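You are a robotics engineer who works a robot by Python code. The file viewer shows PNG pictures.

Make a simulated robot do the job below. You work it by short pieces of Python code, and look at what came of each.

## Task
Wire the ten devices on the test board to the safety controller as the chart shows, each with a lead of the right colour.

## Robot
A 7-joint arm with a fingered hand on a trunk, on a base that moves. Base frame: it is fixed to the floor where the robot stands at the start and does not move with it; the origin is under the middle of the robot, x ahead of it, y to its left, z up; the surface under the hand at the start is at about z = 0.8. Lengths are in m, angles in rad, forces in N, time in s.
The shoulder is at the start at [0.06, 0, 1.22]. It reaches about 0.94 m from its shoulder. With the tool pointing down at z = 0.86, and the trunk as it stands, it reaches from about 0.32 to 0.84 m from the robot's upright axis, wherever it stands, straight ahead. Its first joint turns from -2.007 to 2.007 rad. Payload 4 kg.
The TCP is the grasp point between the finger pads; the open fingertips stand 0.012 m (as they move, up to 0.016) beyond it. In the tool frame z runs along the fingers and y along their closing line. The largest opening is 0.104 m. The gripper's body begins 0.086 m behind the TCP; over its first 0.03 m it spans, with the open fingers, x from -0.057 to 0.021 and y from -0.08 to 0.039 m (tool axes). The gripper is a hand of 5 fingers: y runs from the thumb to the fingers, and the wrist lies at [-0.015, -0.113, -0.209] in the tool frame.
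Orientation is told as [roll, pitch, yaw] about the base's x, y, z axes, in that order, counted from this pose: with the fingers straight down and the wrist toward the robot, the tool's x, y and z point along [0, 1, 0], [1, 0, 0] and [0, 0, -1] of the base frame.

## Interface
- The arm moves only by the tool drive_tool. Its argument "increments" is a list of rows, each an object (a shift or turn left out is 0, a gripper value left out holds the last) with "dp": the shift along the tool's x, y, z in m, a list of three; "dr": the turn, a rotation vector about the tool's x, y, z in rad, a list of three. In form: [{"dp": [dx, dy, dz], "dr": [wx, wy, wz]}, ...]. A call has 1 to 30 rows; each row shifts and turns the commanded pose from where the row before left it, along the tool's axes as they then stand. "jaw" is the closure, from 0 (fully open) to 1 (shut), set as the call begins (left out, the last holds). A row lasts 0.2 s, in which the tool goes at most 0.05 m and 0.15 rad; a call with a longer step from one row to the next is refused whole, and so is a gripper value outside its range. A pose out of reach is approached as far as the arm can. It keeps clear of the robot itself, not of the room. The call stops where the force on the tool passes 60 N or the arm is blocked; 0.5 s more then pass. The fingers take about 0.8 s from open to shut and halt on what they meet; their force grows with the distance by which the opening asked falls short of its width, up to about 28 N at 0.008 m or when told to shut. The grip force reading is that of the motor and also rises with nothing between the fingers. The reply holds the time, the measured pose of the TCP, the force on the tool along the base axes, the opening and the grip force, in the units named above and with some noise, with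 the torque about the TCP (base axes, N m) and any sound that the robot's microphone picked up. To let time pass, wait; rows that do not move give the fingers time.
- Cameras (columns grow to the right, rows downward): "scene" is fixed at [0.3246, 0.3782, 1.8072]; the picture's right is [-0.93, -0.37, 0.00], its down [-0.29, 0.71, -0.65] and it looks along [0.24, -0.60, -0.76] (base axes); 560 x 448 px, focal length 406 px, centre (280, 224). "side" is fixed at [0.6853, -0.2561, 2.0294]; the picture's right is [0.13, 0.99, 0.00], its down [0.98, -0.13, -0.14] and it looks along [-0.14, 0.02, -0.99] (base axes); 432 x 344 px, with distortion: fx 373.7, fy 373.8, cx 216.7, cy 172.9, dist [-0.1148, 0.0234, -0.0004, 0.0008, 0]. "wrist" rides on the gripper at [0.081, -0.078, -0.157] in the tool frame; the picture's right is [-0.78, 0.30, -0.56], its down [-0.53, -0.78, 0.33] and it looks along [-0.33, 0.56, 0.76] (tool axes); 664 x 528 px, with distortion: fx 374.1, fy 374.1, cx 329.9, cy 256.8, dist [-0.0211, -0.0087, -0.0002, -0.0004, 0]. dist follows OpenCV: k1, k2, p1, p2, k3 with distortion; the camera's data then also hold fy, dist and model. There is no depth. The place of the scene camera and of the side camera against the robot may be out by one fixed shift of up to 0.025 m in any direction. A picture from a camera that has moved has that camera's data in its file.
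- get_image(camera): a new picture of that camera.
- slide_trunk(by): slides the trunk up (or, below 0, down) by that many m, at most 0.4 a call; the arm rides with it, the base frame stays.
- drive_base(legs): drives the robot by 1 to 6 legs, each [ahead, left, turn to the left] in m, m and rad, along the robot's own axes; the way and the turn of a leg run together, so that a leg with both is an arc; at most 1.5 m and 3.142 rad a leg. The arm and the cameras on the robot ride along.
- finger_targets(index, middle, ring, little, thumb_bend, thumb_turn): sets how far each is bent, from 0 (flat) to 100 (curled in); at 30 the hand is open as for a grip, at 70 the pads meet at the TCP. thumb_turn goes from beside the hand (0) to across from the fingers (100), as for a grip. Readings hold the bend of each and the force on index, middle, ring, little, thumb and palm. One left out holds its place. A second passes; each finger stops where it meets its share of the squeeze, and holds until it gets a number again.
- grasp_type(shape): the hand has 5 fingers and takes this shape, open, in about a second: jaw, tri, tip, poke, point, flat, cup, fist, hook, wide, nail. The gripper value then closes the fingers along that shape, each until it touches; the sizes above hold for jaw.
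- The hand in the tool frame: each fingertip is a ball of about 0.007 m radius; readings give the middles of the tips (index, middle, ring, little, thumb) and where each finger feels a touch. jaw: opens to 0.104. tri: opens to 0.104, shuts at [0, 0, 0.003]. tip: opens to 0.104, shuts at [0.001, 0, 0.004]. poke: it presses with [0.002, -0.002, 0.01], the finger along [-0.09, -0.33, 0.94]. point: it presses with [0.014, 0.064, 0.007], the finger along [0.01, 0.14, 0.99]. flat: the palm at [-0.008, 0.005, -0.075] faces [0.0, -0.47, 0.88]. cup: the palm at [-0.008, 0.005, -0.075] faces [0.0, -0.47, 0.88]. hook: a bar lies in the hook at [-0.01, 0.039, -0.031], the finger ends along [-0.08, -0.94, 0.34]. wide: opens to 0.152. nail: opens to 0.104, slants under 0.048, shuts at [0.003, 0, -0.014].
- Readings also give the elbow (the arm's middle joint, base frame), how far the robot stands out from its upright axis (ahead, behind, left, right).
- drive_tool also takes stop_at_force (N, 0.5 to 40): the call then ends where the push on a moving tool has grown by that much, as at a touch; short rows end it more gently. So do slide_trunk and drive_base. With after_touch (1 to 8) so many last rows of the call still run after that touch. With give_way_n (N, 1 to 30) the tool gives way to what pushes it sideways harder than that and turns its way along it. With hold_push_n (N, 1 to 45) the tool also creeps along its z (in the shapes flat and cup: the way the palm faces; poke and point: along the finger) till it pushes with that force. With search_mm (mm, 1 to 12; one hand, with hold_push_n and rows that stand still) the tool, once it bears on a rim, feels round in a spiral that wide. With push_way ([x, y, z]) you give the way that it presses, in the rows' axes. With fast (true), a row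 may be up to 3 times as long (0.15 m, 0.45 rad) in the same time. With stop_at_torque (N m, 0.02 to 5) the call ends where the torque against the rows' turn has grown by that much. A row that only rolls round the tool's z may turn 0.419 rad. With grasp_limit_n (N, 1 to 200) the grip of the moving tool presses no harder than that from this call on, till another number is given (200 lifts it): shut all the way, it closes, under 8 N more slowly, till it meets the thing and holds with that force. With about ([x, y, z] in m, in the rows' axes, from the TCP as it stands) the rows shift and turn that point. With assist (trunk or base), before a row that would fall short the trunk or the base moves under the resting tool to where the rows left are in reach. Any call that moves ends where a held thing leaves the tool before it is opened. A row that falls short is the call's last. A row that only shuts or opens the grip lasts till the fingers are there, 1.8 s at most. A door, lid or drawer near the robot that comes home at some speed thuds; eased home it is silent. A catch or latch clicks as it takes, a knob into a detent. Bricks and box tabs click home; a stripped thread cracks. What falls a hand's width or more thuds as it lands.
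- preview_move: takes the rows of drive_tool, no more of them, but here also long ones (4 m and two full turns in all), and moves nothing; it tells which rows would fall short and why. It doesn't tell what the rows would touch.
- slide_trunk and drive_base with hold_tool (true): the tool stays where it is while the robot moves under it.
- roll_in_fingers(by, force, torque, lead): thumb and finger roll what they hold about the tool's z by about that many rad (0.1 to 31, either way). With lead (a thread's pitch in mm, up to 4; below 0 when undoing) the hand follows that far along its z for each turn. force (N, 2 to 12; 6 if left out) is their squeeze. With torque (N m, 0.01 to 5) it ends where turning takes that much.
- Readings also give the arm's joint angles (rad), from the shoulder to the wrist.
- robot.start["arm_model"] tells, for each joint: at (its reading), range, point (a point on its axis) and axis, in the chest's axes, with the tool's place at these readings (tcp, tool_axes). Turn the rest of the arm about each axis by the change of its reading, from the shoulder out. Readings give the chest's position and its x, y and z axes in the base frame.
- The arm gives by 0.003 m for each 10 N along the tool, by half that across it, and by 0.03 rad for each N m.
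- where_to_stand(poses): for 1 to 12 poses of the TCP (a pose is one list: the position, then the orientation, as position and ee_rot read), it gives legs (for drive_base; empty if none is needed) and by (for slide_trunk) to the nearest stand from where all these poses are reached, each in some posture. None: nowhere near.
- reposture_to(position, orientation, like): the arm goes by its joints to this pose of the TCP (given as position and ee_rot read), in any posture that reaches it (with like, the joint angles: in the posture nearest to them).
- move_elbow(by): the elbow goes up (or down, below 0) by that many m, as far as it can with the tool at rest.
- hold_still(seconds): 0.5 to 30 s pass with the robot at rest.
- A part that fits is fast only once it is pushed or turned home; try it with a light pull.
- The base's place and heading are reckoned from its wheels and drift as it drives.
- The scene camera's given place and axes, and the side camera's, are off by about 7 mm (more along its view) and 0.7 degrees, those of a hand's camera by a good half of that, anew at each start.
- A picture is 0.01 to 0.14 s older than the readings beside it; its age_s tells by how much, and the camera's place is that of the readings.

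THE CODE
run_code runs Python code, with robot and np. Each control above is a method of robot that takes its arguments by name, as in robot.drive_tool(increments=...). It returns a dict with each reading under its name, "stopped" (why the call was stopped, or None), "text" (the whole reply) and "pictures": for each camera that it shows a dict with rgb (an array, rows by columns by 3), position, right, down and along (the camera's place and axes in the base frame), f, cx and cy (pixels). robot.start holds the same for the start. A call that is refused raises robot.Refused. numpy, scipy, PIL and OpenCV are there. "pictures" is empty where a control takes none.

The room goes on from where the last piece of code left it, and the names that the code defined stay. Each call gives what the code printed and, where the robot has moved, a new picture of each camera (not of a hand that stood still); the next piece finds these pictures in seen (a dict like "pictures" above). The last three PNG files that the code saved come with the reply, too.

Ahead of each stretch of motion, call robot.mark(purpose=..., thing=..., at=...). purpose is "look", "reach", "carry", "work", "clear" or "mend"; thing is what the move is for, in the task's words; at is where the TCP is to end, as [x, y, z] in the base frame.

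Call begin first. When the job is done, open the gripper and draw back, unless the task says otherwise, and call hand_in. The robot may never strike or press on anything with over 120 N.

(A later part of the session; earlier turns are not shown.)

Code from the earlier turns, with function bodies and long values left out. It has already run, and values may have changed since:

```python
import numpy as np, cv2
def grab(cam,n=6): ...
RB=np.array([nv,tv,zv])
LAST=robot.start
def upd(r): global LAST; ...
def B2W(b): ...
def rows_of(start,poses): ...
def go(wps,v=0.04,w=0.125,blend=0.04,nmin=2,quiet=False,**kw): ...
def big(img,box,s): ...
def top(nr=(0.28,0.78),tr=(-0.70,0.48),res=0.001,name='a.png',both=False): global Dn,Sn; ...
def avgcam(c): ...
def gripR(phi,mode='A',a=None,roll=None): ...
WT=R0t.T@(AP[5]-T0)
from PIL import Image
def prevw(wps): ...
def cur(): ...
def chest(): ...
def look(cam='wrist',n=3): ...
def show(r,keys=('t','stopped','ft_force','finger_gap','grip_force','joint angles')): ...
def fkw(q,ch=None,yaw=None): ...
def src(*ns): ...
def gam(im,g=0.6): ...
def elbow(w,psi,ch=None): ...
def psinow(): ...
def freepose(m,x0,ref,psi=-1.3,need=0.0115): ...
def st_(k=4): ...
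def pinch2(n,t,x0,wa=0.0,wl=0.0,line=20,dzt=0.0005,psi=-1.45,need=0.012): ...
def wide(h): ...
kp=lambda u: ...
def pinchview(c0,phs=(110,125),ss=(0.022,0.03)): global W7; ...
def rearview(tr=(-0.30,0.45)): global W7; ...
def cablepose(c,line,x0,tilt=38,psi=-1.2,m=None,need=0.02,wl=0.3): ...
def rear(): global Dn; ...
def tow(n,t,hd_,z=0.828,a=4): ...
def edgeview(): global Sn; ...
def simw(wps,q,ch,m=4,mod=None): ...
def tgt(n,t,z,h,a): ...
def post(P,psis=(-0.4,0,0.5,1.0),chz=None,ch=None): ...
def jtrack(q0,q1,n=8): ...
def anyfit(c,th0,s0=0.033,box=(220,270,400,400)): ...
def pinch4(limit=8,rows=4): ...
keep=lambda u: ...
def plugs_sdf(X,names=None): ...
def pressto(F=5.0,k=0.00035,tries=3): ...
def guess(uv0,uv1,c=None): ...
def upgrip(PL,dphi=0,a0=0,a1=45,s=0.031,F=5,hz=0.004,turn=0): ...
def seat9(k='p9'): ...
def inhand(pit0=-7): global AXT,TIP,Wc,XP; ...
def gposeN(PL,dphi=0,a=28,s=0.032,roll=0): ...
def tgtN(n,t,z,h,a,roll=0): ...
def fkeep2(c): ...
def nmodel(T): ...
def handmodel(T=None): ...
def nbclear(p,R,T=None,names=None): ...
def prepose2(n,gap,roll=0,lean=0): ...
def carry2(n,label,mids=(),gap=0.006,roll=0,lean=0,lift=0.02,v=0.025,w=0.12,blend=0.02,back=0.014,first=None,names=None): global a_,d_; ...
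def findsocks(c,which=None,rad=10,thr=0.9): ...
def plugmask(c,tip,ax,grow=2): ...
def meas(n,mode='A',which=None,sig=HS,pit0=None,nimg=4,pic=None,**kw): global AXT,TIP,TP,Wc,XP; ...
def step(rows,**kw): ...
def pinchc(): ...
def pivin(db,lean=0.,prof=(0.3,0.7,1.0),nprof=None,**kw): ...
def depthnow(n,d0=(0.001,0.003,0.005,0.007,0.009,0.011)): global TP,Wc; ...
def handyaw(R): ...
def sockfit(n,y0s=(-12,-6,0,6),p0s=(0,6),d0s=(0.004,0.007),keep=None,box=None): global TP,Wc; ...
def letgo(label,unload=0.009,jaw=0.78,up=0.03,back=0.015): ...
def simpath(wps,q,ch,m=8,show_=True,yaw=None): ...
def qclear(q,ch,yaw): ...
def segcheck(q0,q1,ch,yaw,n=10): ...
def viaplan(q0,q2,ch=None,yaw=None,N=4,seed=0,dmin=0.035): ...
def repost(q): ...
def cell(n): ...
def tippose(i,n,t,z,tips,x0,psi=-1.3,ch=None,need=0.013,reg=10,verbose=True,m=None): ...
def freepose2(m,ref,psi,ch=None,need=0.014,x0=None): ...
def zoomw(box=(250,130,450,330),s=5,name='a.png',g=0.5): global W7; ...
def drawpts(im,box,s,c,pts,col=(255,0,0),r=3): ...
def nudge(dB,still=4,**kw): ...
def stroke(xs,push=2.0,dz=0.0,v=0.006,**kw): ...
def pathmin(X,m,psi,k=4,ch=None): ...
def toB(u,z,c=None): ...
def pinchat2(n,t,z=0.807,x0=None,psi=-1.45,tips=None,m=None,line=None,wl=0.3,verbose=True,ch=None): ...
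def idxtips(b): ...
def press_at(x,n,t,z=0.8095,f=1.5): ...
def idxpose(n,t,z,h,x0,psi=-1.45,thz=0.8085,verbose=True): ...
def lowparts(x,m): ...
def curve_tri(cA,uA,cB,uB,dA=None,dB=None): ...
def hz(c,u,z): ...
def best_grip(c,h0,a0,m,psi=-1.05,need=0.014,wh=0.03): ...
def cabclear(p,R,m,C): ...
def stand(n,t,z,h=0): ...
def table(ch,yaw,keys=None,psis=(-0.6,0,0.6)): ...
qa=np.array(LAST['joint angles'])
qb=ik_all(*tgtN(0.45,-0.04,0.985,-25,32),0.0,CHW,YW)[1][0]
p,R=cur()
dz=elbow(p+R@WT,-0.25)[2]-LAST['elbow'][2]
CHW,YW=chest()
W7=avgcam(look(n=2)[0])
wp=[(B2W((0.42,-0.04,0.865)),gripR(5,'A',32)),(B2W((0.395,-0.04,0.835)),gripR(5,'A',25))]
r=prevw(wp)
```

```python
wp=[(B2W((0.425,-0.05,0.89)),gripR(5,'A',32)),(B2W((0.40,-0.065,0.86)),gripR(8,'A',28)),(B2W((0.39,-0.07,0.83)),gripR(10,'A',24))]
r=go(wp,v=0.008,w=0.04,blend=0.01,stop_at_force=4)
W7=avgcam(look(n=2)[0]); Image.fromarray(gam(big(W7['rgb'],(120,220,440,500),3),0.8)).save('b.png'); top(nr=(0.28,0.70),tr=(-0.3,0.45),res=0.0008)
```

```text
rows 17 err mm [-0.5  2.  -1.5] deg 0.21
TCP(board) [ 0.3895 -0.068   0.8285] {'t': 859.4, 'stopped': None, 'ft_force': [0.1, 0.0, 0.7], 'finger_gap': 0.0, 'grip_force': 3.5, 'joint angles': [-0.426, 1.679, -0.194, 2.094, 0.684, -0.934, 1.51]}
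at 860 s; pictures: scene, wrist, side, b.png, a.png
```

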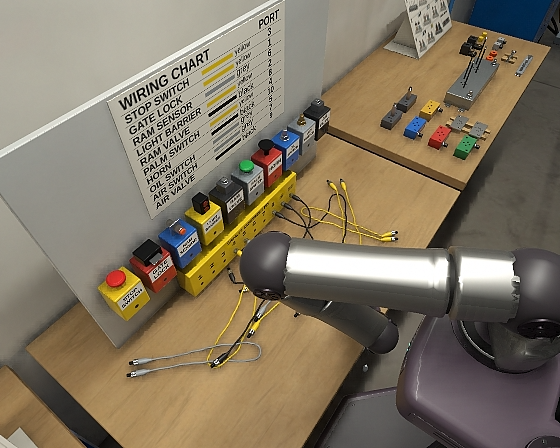

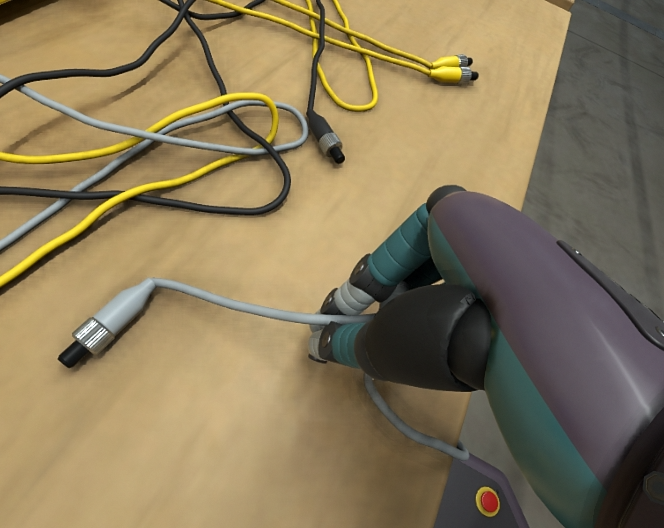

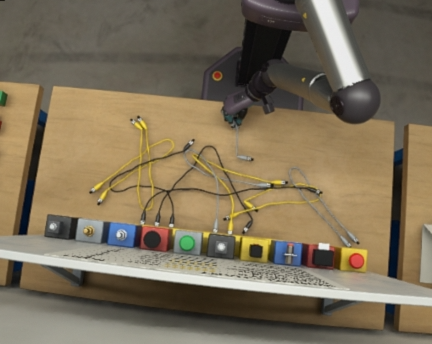

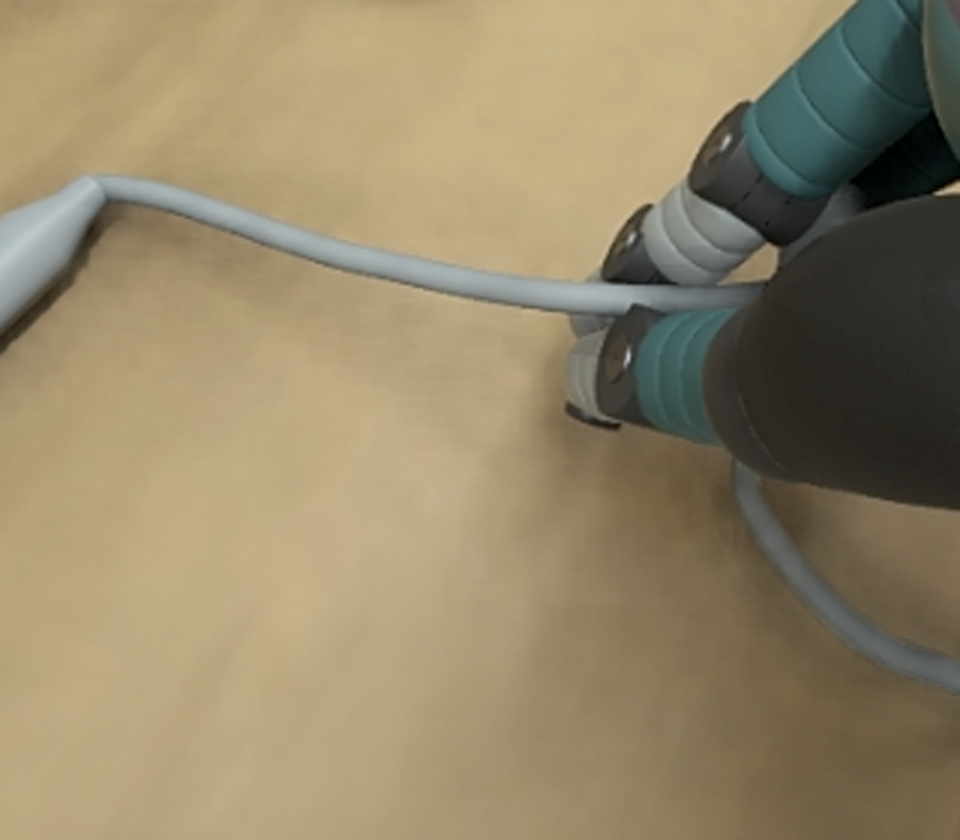

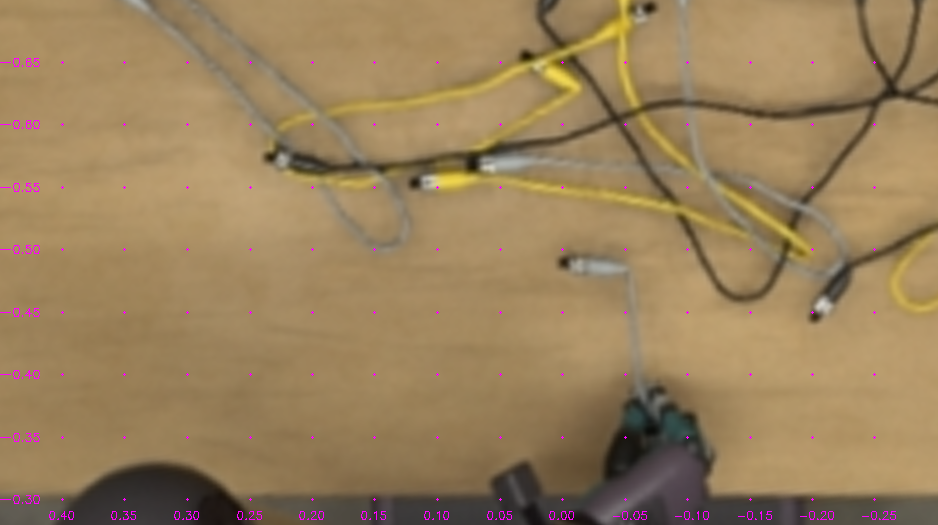

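```python
CHW,YW=chest(); q=np.array(LAST['joint angles'])
def G_(n,t,z,h,a=30): return (B2W((n,t,z)),gripR(h,'A',a))
wp=[G_(0.45,-0.06,0.93,10),G_(0.54,-0.05,1.08,15),G_(0.60,-0.04,1.21,20)]; q=simpath(wp,q,CHW); r=prevw(wp)
wp2=[G_(0.58,0.10,1.13,45),G_(0.56,0.24,1.02,60),G_(0.55,0.33,0.92,60),G_(0.53,0.31,0.83,60,24)]; simpath(wp2,q,CHW); r=prevw(wp+wp2)
post(gposeN((0.48,-0.05,-70),0,26),psis=(-0.4,0,0.5))
```

```text
0 [ 0.45 -0.06  0.93] [-0.44  1.34 -0.28  2.26  0.63 -0.87  1.48] margin 0.39 step 0.04 E [0.43 0.16 1.41] W [0.31 0.03 1.1 ] arm/board 0.309 hand 0.060 chest 0.072
1 [ 0.54 -0.05  1.08] [-0.57  0.8  -0.58  2.29  0.59 -0.42  1.14] margin 0.34 step 0.07 E [0.33 0.15 1.57] W [0.4  0.03 1.25] arm/board 0.325 hand 0.161 chest 0.080
2 [ 0.6  -0.04  1.21] [-0.92  0.61 -1.09  2.14  0.62  0.05  0.9 ] margin 0.37 step 0.07 E [0.24 0.18 1.62] W [0.45 0.02 1.38] arm/board 0.294 hand 0.185 chest 0.160
every row is in reach

0 [0.58 0.1  1.13] [-0.69  0.6  -0.49  2.22  0.38 -0.34  0.93] margin 0.43 step 0.09 E [0.27 0.14 1.62] W [0.42 0.1  1.3 ] arm/board 0.299 hand 0.153 chest 0.179
1 [0.56 0.24 1.02] [-0.82  0.96 -0.29  2.05  0.43 -0.55  0.99] margin 0.44 step 0.05 E [0.31 0.23 1.53] W [0.4  0.19 1.19] arm/board 0.305 hand 0.121 chest 0.150
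2 [0.55 0.33 0.92] [-1.02  1.28 -0.28  1.75  0.76 -0.51  0.93] margin 0.63 step 0.05 E [0.29 0.3  1.43] W [0.39 0.28 1.09] arm/board 0.299 hand 0.127 chest 0.150
3 [0.53 0.31 0.83] [-1.04  1.51 -0.28  1.6   0.86 -0.49  0.88] margin 0.91 step 0.03 E [0.29 0.32 1.35] W [0.38 0.28 1.02] arm/board 0.302 hand 0.049 chest 0.159
every row is in reach

   -0.4 E [0.43 0.17 1.3 ] [([-0.46, 1.65, -0.31, 1.29, -0.05, 0.9, -2.92], 0.08), ([-0.46, 1.65, -0.31, 1.29, 3.09, -0.9, 0.22], -0.23)]
   0.0 E [0.46 0.09 1.32] [([-0.22, 1.61, 0.0, 1.29, -0.54, 0.97, -2.64], 0.37), ([-0.22, 1.61, 0.0, 1.29, 2.6, -0.97, 0.51], 0.26)]
   0.5 E [ 0.47 -0.01  1.3 ] [([0.08, 1.67, 0.38, 1.29, -1.06, 1.18, -2.4], 0.6), ([0.08, 1.67, 0.38, 1.29, 2.09, -1.18, 0.74], 0.78)]
at 864 s; pictures: scene, wrist, side
```

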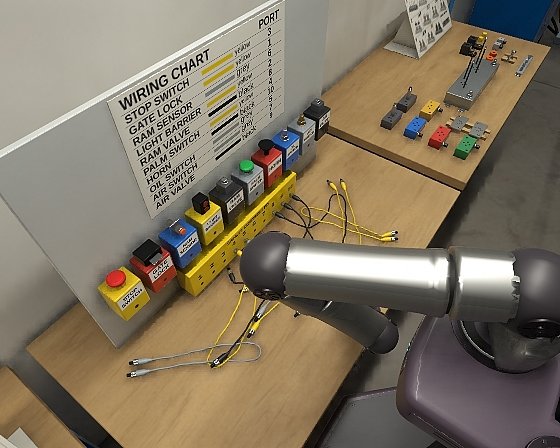

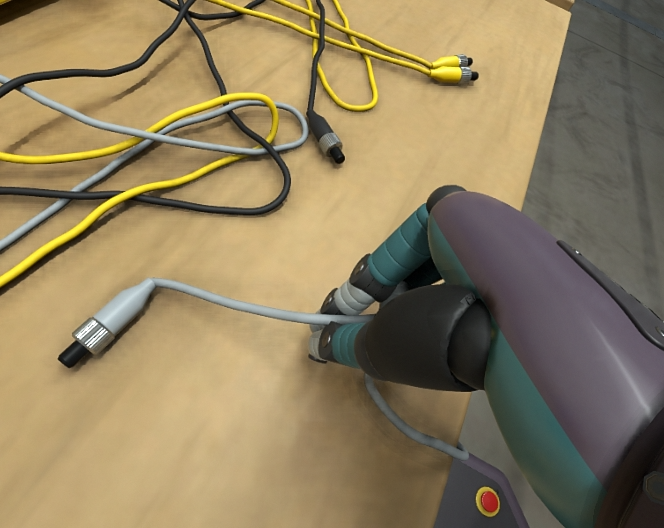

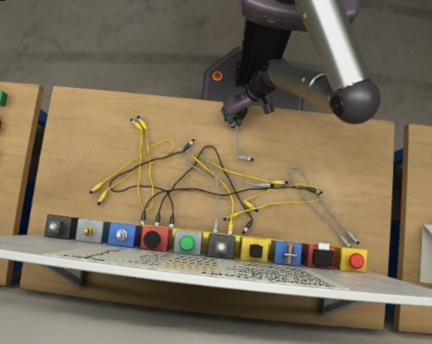

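```python
top(both=True)
c=grab('scene',4); Image.fromarray(big(c['rgb'],(0,0,560,448),2)).save('b.png')
c,_=look(); Image.fromarray(c['rgb']).save('c.png')
print(RB@cur()[0], LAST['joint_angles'] if 'joint_angles' in LAST else LAST.keys())
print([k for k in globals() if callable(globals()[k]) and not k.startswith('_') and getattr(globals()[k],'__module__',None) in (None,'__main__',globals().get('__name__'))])
```

```text
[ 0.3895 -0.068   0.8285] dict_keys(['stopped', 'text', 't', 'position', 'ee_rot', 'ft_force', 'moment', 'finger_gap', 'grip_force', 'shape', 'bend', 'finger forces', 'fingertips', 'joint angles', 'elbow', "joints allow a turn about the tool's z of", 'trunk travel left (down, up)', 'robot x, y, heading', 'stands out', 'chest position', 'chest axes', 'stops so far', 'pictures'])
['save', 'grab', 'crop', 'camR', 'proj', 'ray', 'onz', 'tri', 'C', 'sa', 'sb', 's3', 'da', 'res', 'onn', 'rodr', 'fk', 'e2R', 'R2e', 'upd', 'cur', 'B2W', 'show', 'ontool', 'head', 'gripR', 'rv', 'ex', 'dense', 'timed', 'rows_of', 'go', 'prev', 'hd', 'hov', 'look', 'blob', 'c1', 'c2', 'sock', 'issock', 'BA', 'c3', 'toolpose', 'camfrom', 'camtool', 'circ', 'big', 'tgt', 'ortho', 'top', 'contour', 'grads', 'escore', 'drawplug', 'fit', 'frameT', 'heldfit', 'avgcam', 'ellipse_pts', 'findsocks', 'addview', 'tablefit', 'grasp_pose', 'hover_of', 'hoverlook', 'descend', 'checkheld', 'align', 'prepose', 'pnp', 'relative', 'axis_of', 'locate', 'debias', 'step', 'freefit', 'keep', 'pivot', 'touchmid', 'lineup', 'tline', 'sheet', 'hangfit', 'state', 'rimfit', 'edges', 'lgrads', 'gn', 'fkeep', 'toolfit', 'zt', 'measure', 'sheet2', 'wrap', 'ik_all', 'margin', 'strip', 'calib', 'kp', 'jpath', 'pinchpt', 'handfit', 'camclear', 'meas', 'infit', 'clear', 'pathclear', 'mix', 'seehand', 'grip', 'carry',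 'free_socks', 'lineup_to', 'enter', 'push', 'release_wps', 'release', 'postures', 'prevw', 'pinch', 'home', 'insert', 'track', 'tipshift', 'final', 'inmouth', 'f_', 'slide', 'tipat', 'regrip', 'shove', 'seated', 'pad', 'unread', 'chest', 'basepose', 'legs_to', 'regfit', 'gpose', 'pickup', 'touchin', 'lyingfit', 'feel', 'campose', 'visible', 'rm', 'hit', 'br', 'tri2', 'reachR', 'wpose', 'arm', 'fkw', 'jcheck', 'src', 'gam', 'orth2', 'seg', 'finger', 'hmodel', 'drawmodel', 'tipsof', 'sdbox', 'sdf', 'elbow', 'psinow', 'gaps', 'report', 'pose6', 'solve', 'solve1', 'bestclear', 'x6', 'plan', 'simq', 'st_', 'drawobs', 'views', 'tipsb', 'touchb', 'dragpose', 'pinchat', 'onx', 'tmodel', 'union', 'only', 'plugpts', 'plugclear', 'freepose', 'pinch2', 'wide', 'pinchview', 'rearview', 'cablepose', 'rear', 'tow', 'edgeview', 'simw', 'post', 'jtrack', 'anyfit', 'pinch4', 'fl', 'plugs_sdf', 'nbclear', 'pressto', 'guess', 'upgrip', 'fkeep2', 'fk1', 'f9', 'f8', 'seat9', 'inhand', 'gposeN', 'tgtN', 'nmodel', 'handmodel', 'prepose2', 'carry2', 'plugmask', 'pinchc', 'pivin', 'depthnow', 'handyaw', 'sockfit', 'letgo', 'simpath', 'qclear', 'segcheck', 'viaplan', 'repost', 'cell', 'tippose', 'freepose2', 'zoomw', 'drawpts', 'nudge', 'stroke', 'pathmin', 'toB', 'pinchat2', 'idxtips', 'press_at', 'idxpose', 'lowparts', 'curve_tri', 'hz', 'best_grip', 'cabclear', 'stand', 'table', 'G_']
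at 870 s; pictures: a.png, b.png, c.png
```

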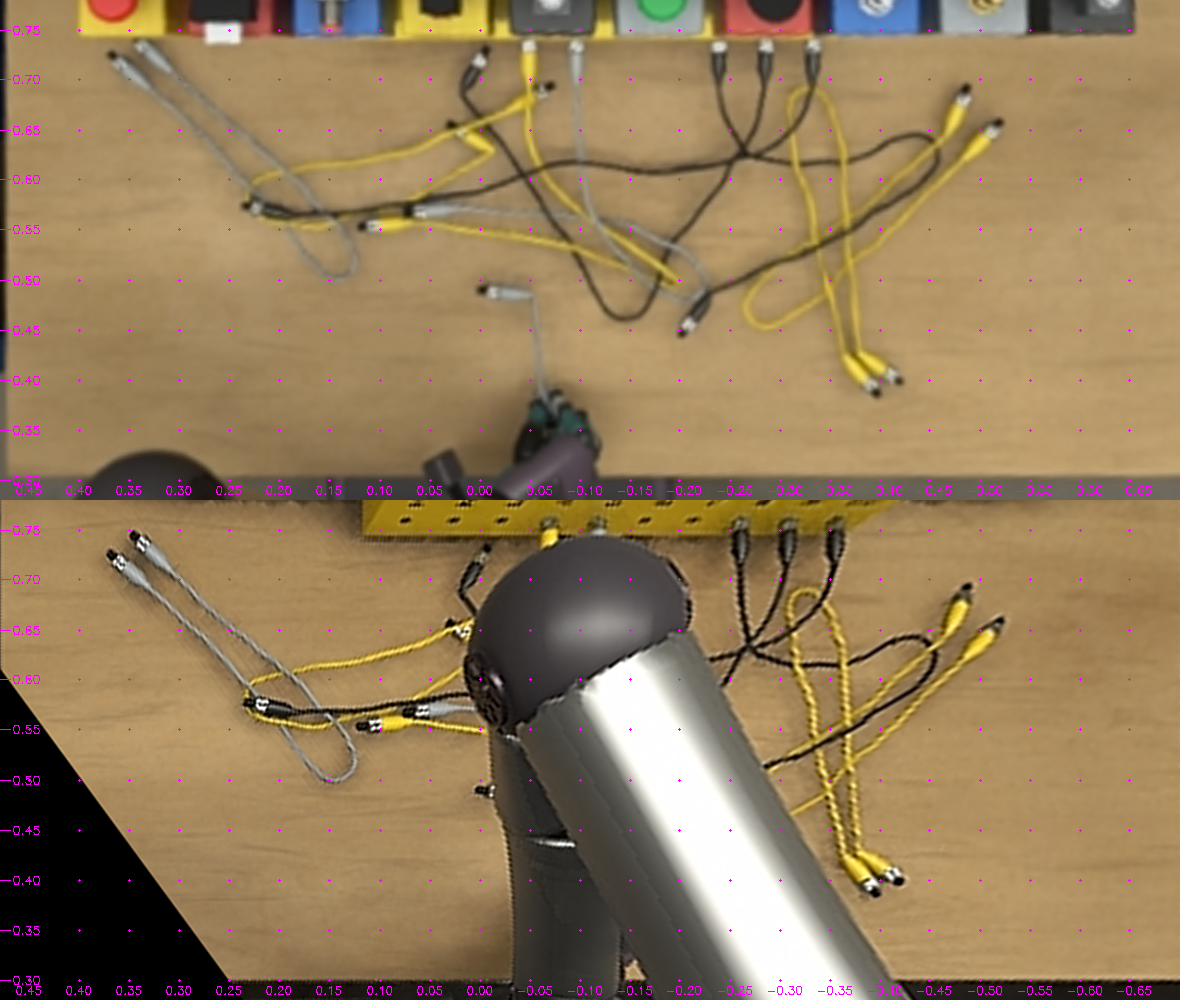

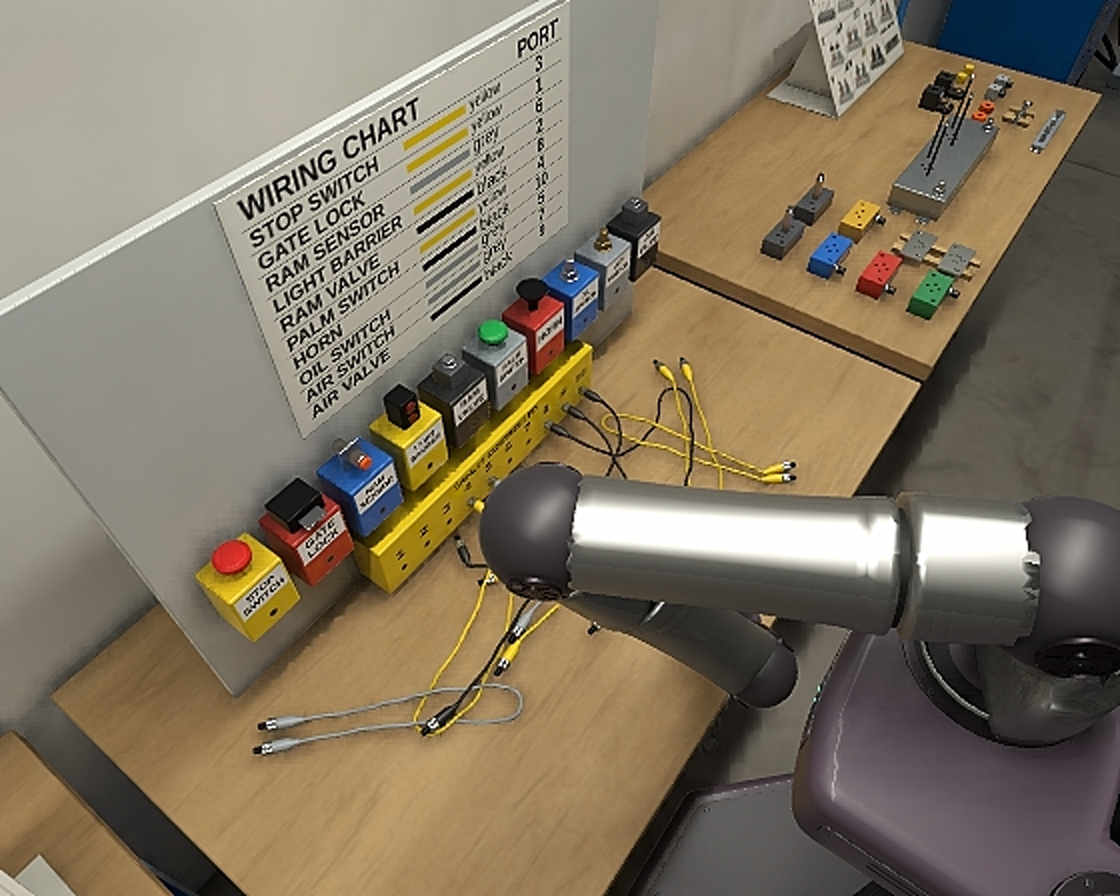

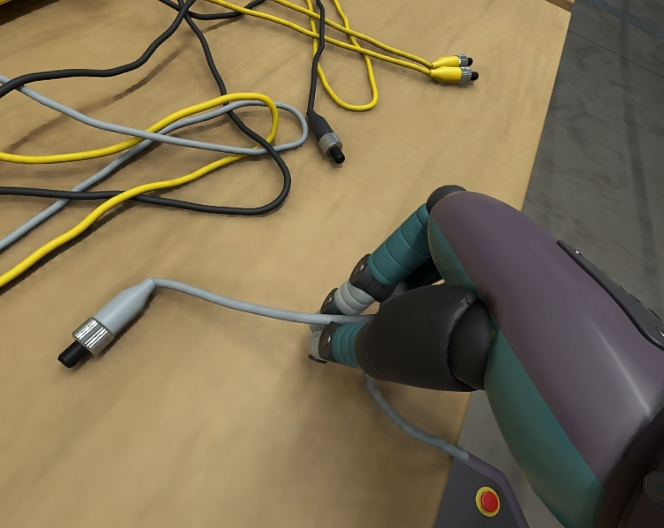

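```python
robot.mark(purpose='mend',thing='grey lead hanging over the bench edge',at=[float(x) for x in wp[-1][0]])
wp=[G_(0.45,-0.06,0.93,10),G_(0.54,-0.05,1.08,15),G_(0.595,-0.04,1.195,22)]
r=go(wp,v=0.025,stop_at_force=None) if False else go(wp,v=0.025)
print(LAST['joint angles'])
top(both=True)
c=grab('scene',3); Image.fromarray(big(c['rgb'],(0,0,560,448),2)).save('b.png')
```

```text
rows 19 err mm [ 0.7 -4.  -0.5] deg 0.41
TCP(board) [ 0.5957 -0.044   1.1945] {'t': 875.2, 'stopped': None, 'ft_force': [0.0, 0.2, -0.3], 'finger_gap': 0.0, 'grip_force': 3.5, 'joint angles': [-0.827, 0.552, -0.988, 2.159, 0.571, -0.014, 0.88]}
[-0.827, 0.552, -0.988, 2.159, 0.571, -0.014, 0.88]
at 877 s; pictures: scene, wrist, side, a.png, b.png
```

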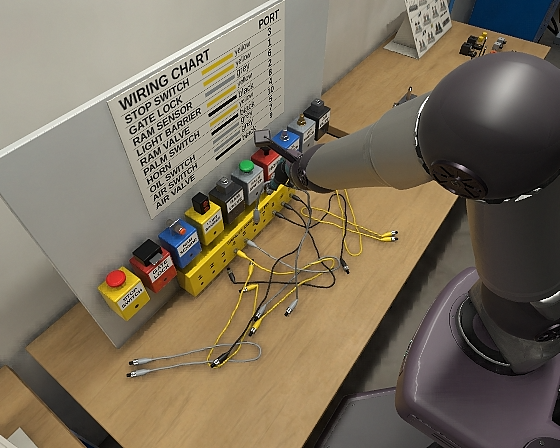

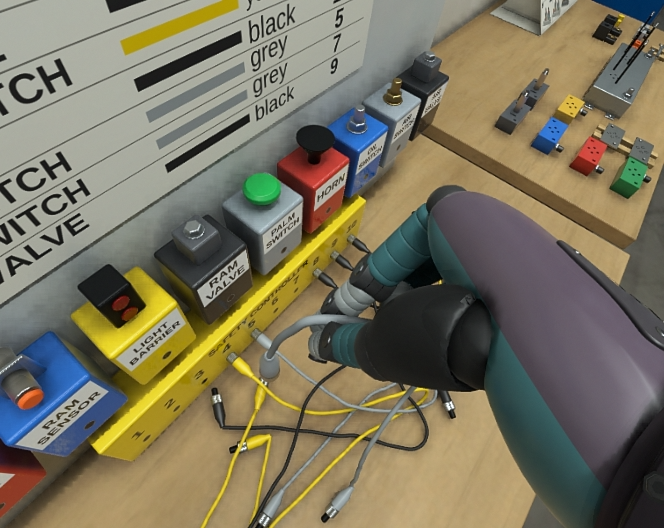

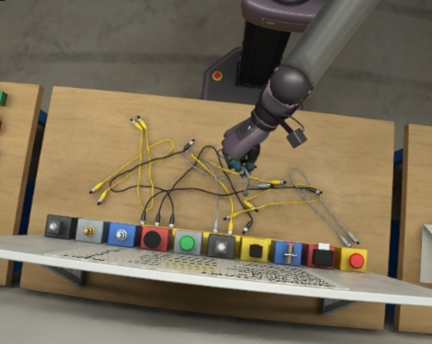

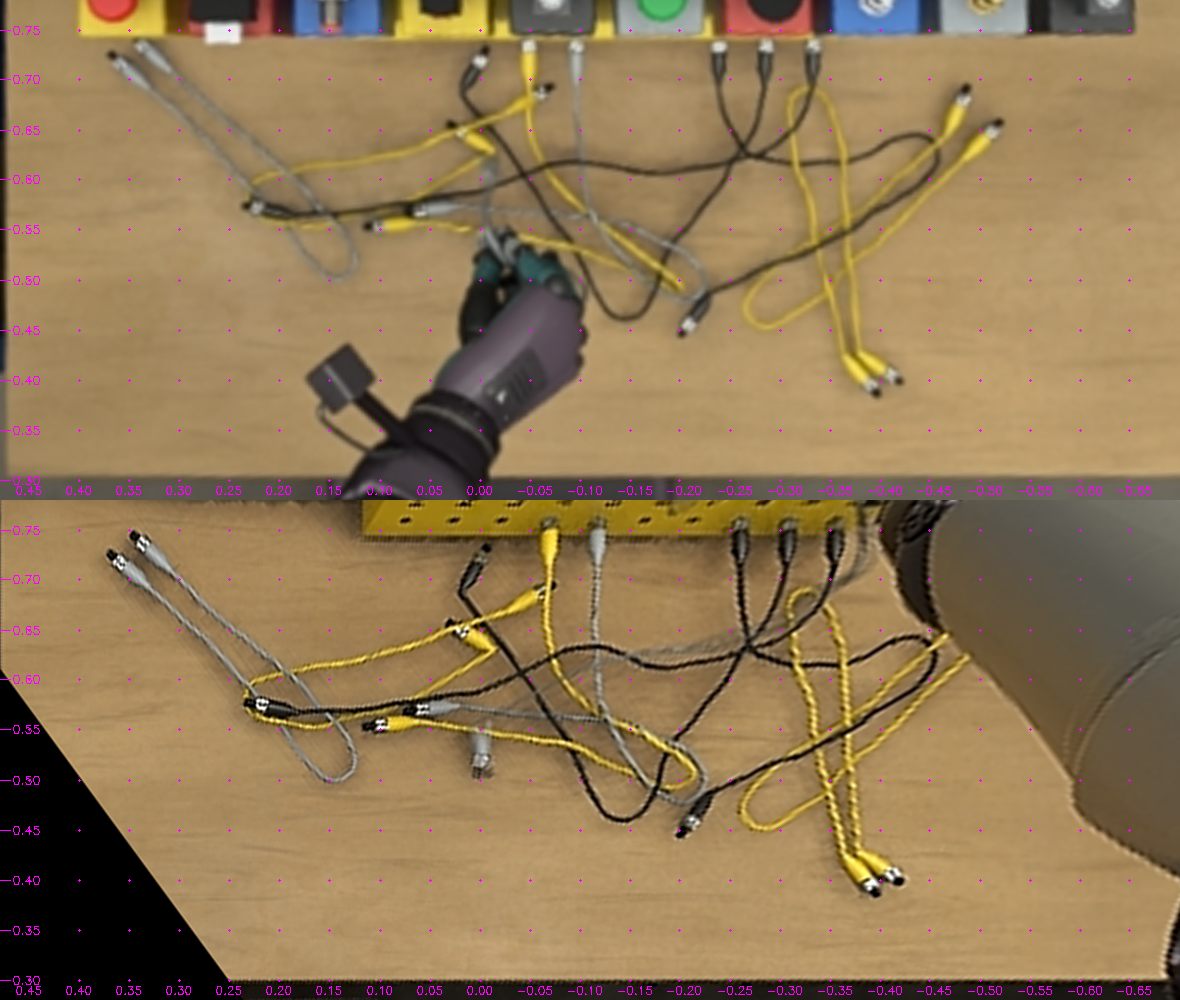

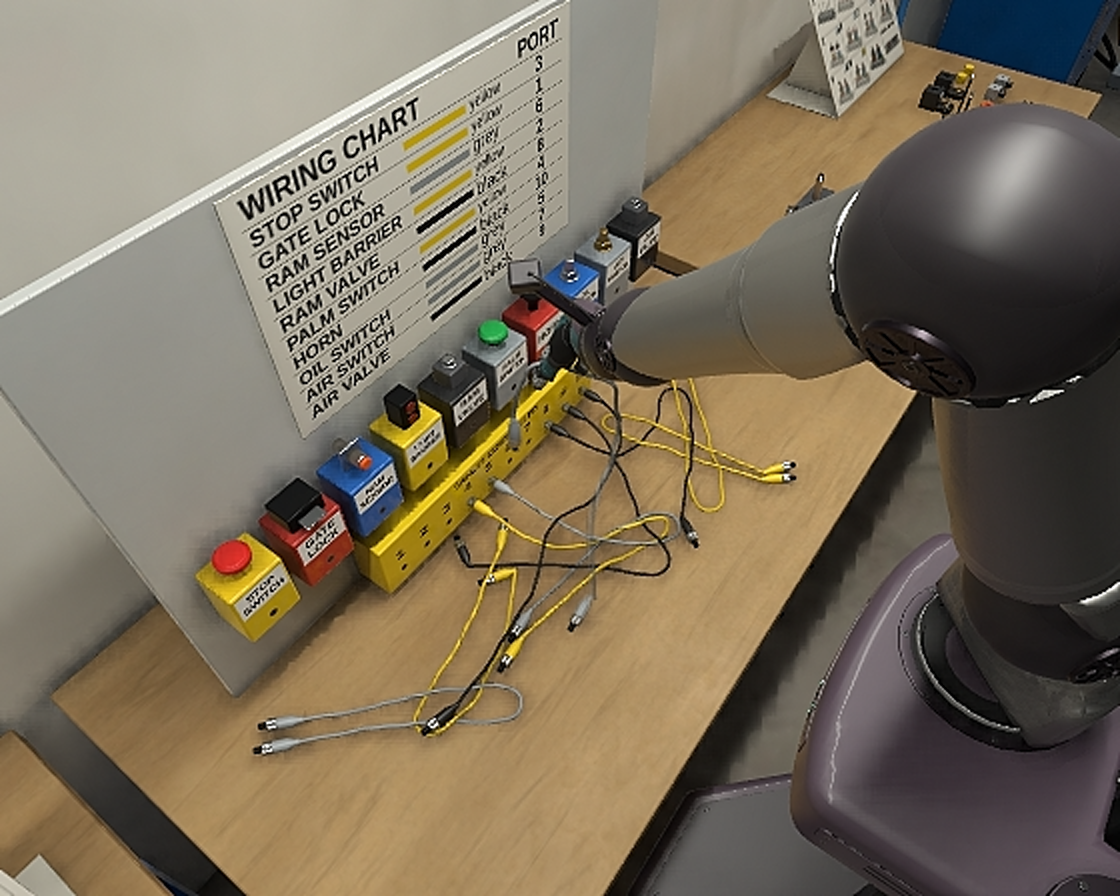

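```python
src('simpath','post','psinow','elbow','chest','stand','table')
CHW,YW=chest()
wp2=[G_(0.535,0.10,1.185,55),G_(0.485,0.24,1.16,85)]
wp3=[G_(0.475,0.28,1.0,100),G_(0.47,0.28,0.915,100),G_(0.47,0.23,0.83,100,24)]
prevw(wp2+wp3)
print(psinow())
```

```text
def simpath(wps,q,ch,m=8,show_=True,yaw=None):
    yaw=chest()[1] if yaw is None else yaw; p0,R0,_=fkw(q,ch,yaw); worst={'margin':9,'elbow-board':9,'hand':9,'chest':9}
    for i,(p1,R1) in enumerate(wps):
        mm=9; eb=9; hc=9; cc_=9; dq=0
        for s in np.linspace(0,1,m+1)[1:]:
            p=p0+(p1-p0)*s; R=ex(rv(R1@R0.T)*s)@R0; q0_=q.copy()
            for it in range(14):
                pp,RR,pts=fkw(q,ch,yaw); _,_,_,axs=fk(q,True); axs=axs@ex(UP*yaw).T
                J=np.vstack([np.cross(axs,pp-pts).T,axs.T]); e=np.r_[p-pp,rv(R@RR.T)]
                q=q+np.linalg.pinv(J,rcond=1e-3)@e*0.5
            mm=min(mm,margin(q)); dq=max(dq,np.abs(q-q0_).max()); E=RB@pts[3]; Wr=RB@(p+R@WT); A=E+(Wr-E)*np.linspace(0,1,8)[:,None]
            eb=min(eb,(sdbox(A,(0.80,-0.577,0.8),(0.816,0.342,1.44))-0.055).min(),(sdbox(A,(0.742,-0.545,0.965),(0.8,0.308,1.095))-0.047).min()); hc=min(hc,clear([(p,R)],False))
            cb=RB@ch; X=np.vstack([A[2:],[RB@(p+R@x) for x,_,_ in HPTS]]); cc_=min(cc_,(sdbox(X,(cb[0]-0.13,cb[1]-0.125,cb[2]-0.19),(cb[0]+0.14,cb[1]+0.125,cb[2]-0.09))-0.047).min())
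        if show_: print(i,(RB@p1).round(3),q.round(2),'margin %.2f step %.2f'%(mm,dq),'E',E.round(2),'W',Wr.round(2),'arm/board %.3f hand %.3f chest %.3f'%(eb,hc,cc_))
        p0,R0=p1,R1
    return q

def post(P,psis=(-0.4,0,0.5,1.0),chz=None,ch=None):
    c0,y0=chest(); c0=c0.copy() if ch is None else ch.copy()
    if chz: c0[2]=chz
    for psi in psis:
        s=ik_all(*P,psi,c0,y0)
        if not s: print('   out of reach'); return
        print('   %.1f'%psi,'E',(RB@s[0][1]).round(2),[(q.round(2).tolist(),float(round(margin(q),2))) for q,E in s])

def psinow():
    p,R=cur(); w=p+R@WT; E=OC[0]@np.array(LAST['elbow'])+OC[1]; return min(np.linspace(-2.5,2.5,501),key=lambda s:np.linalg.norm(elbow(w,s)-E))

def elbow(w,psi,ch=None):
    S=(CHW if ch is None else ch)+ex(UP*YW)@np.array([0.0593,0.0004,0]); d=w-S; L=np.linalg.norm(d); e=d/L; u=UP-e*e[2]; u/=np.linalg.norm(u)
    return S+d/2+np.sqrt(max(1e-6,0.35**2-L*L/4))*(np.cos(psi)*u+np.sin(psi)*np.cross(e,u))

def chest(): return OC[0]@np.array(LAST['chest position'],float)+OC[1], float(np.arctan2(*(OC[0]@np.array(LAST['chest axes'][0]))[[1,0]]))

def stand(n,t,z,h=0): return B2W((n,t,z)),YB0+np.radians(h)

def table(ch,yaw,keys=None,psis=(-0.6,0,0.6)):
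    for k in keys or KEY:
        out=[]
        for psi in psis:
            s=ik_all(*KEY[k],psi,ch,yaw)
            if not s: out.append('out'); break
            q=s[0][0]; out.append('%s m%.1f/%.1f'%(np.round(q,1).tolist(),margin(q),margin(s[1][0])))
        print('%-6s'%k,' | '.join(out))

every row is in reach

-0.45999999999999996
at 880 s; pictures: scene, wrist, side
```

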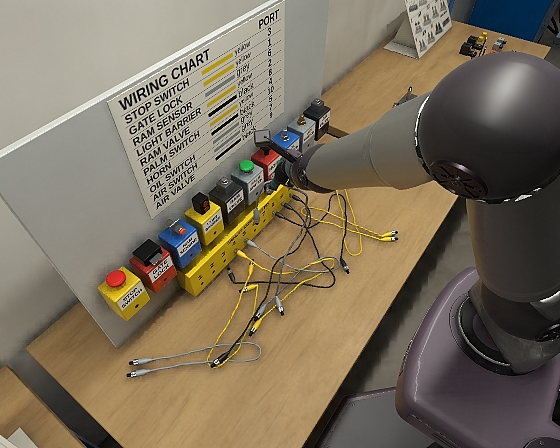

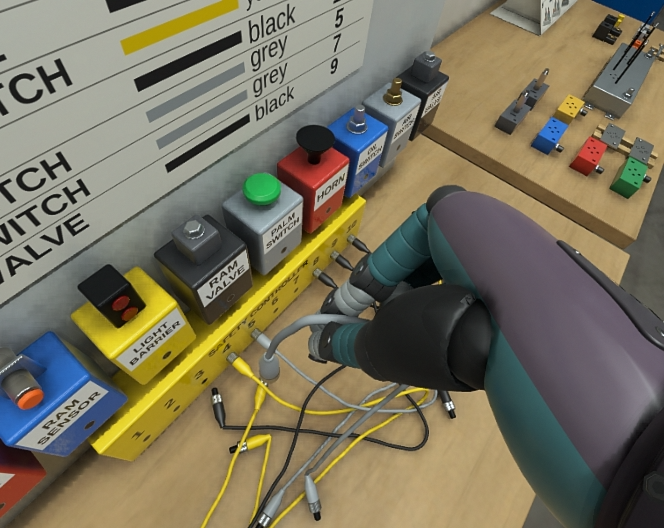

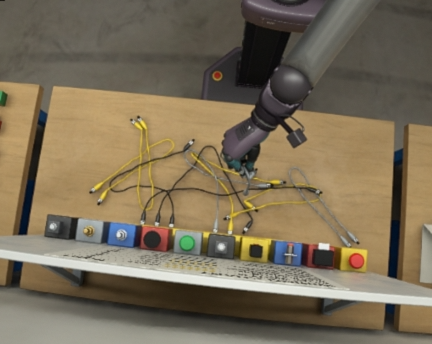

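```python
q=np.array(LAST['joint angles']); simpath(wp2+wp3,q,CHW)
top()
```

```text
0 [0.535 0.1   1.185] [-0.66  0.28 -0.51  2.36  0.17 -0.25  0.84] margin 0.29 step 0.06 E [0.19 0.08 1.66] W [0.38 0.07 1.36] arm/board 0.311 hand 0.193 chest 0.172
1 [0.485 0.24  1.16 ] [-0.56  0.35 -0.13  2.35 -0.23 -0.36  0.98] margin 0.27 step 0.06 E [0.22 0.08 1.65] W [0.36 0.13 1.33] arm/board 0.372 hand 0.206 chest 0.147
2 [0.475 0.28  1.   ] [-0.53  0.95 -0.09  2.16 -0.36 -0.79  0.88] margin 0.31 step 0.08 E [0.36 0.16 1.52] W [0.39 0.14 1.17] arm/board 0.318 hand 0.192 chest 0.129
3 [0.47  0.28  0.915] [-0.54  1.24 -0.08  2.02 -0.3  -0.93  0.83] margin 0.51 step 0.04 E [0.4  0.19 1.44] W [0.38 0.14 1.09] arm/board 0.313 hand 0.127 chest 0.136
4 [0.47 0.23 0.83] [-0.52  1.48 -0.14  1.88 -0.26 -0.99  0.77] margin 0.65 step 0.03 E [0.42 0.19 1.35] W [0.38 0.11 1.02] arm/board 0.305 hand 0.049 chest 0.138
at 880 s; pictures: a.png
```

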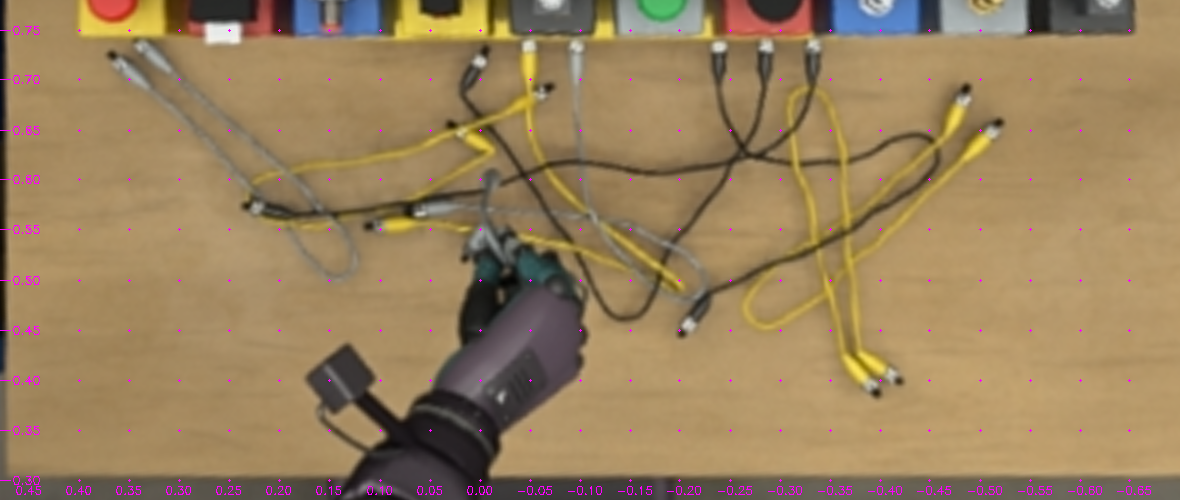

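```python
robot.mark(purpose='mend',thing='grey lead: lay it out on the table',at=[float(x) for x in wp3[-1][0]])
r=go(wp2,v=0.02)
top(both=True)
```

```text
rows 18 err mm [ 0.3  2.2 -1.4] deg 0.29
TCP(board) [0.4853 0.2422 1.1586] {'t': 884.4, 'stopped': None, 'ft_force': [-0.2, 0.6, -1.2], 'finger_gap': 0.0, 'grip_force': 3.7, 'joint angles': [-0.581, 0.356, -0.148, 2.347, -0.208, -0.367, 0.96]}
at 888 s; pictures: scene, wrist, side, a.png
```

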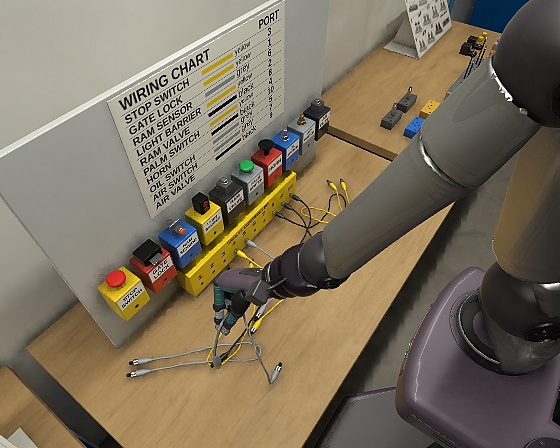

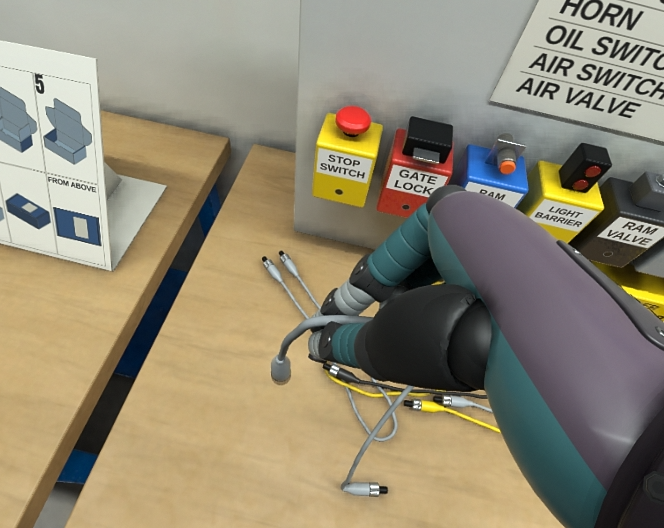

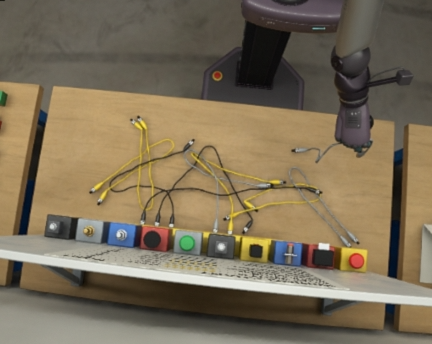

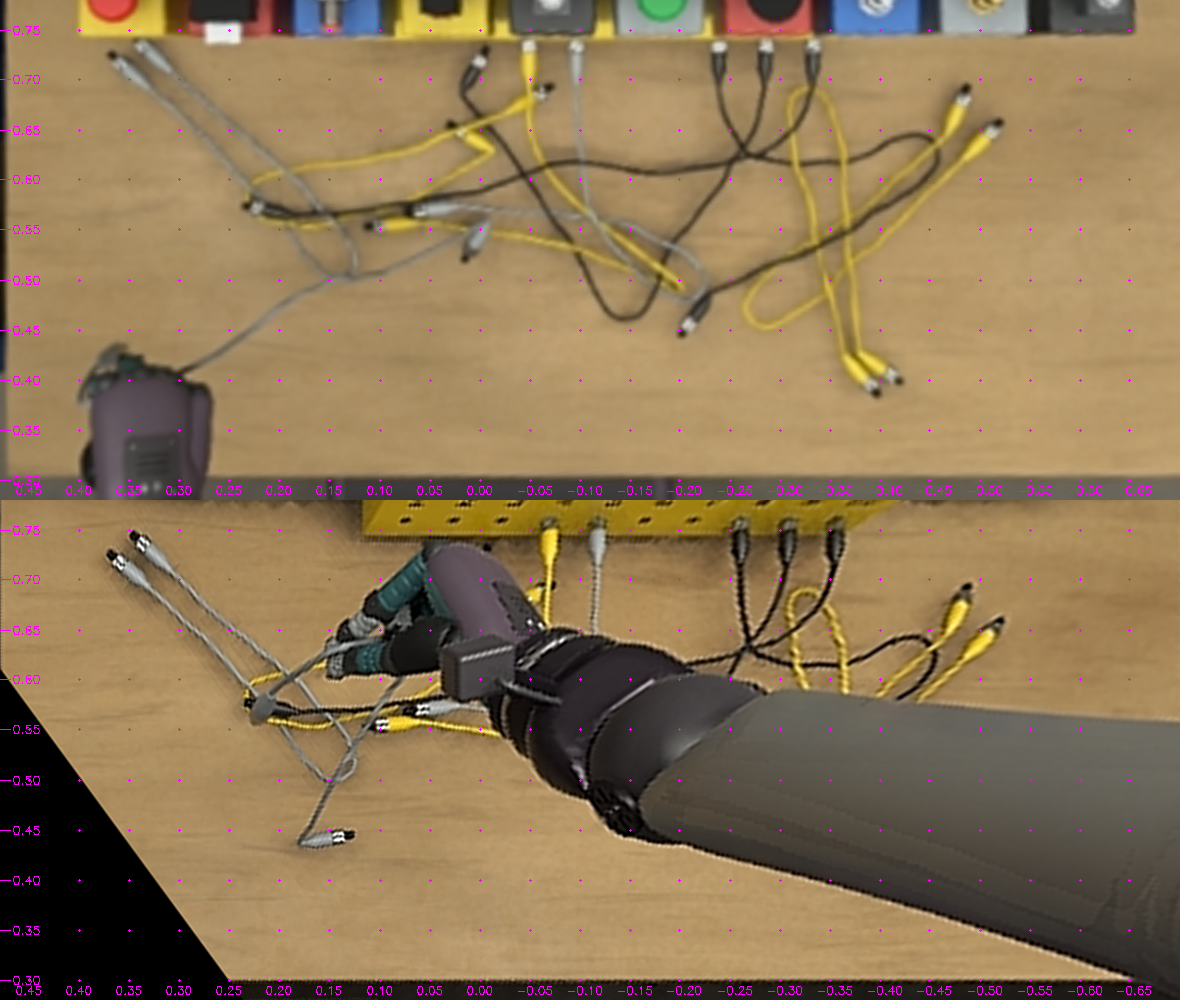

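```python
r=go([G_(0.485,0.30,1.05,100),G_(0.485,0.325,0.96,102)],v=0.025)
c=grab('scene',2); Image.fromarray(big(c['rgb'],(60,200,400,448),3)).save('b.png')
```

```text
rows 11 err mm [-0.8 -1.3  1.3] deg 0.22
TCP(board) [0.4842 0.3237 0.9613] {'t': 891.5, 'stopped': None, 'ft_force': [-0.1, -0.1, -0.1], 'finger_gap': 0.0, 'grip_force': 3.5, 'joint angles': [-0.6, 1.082, -0.07, 2.011, -0.302, -0.77, 0.878]}
at 892 s; pictures: scene, wrist, side, b.png
```

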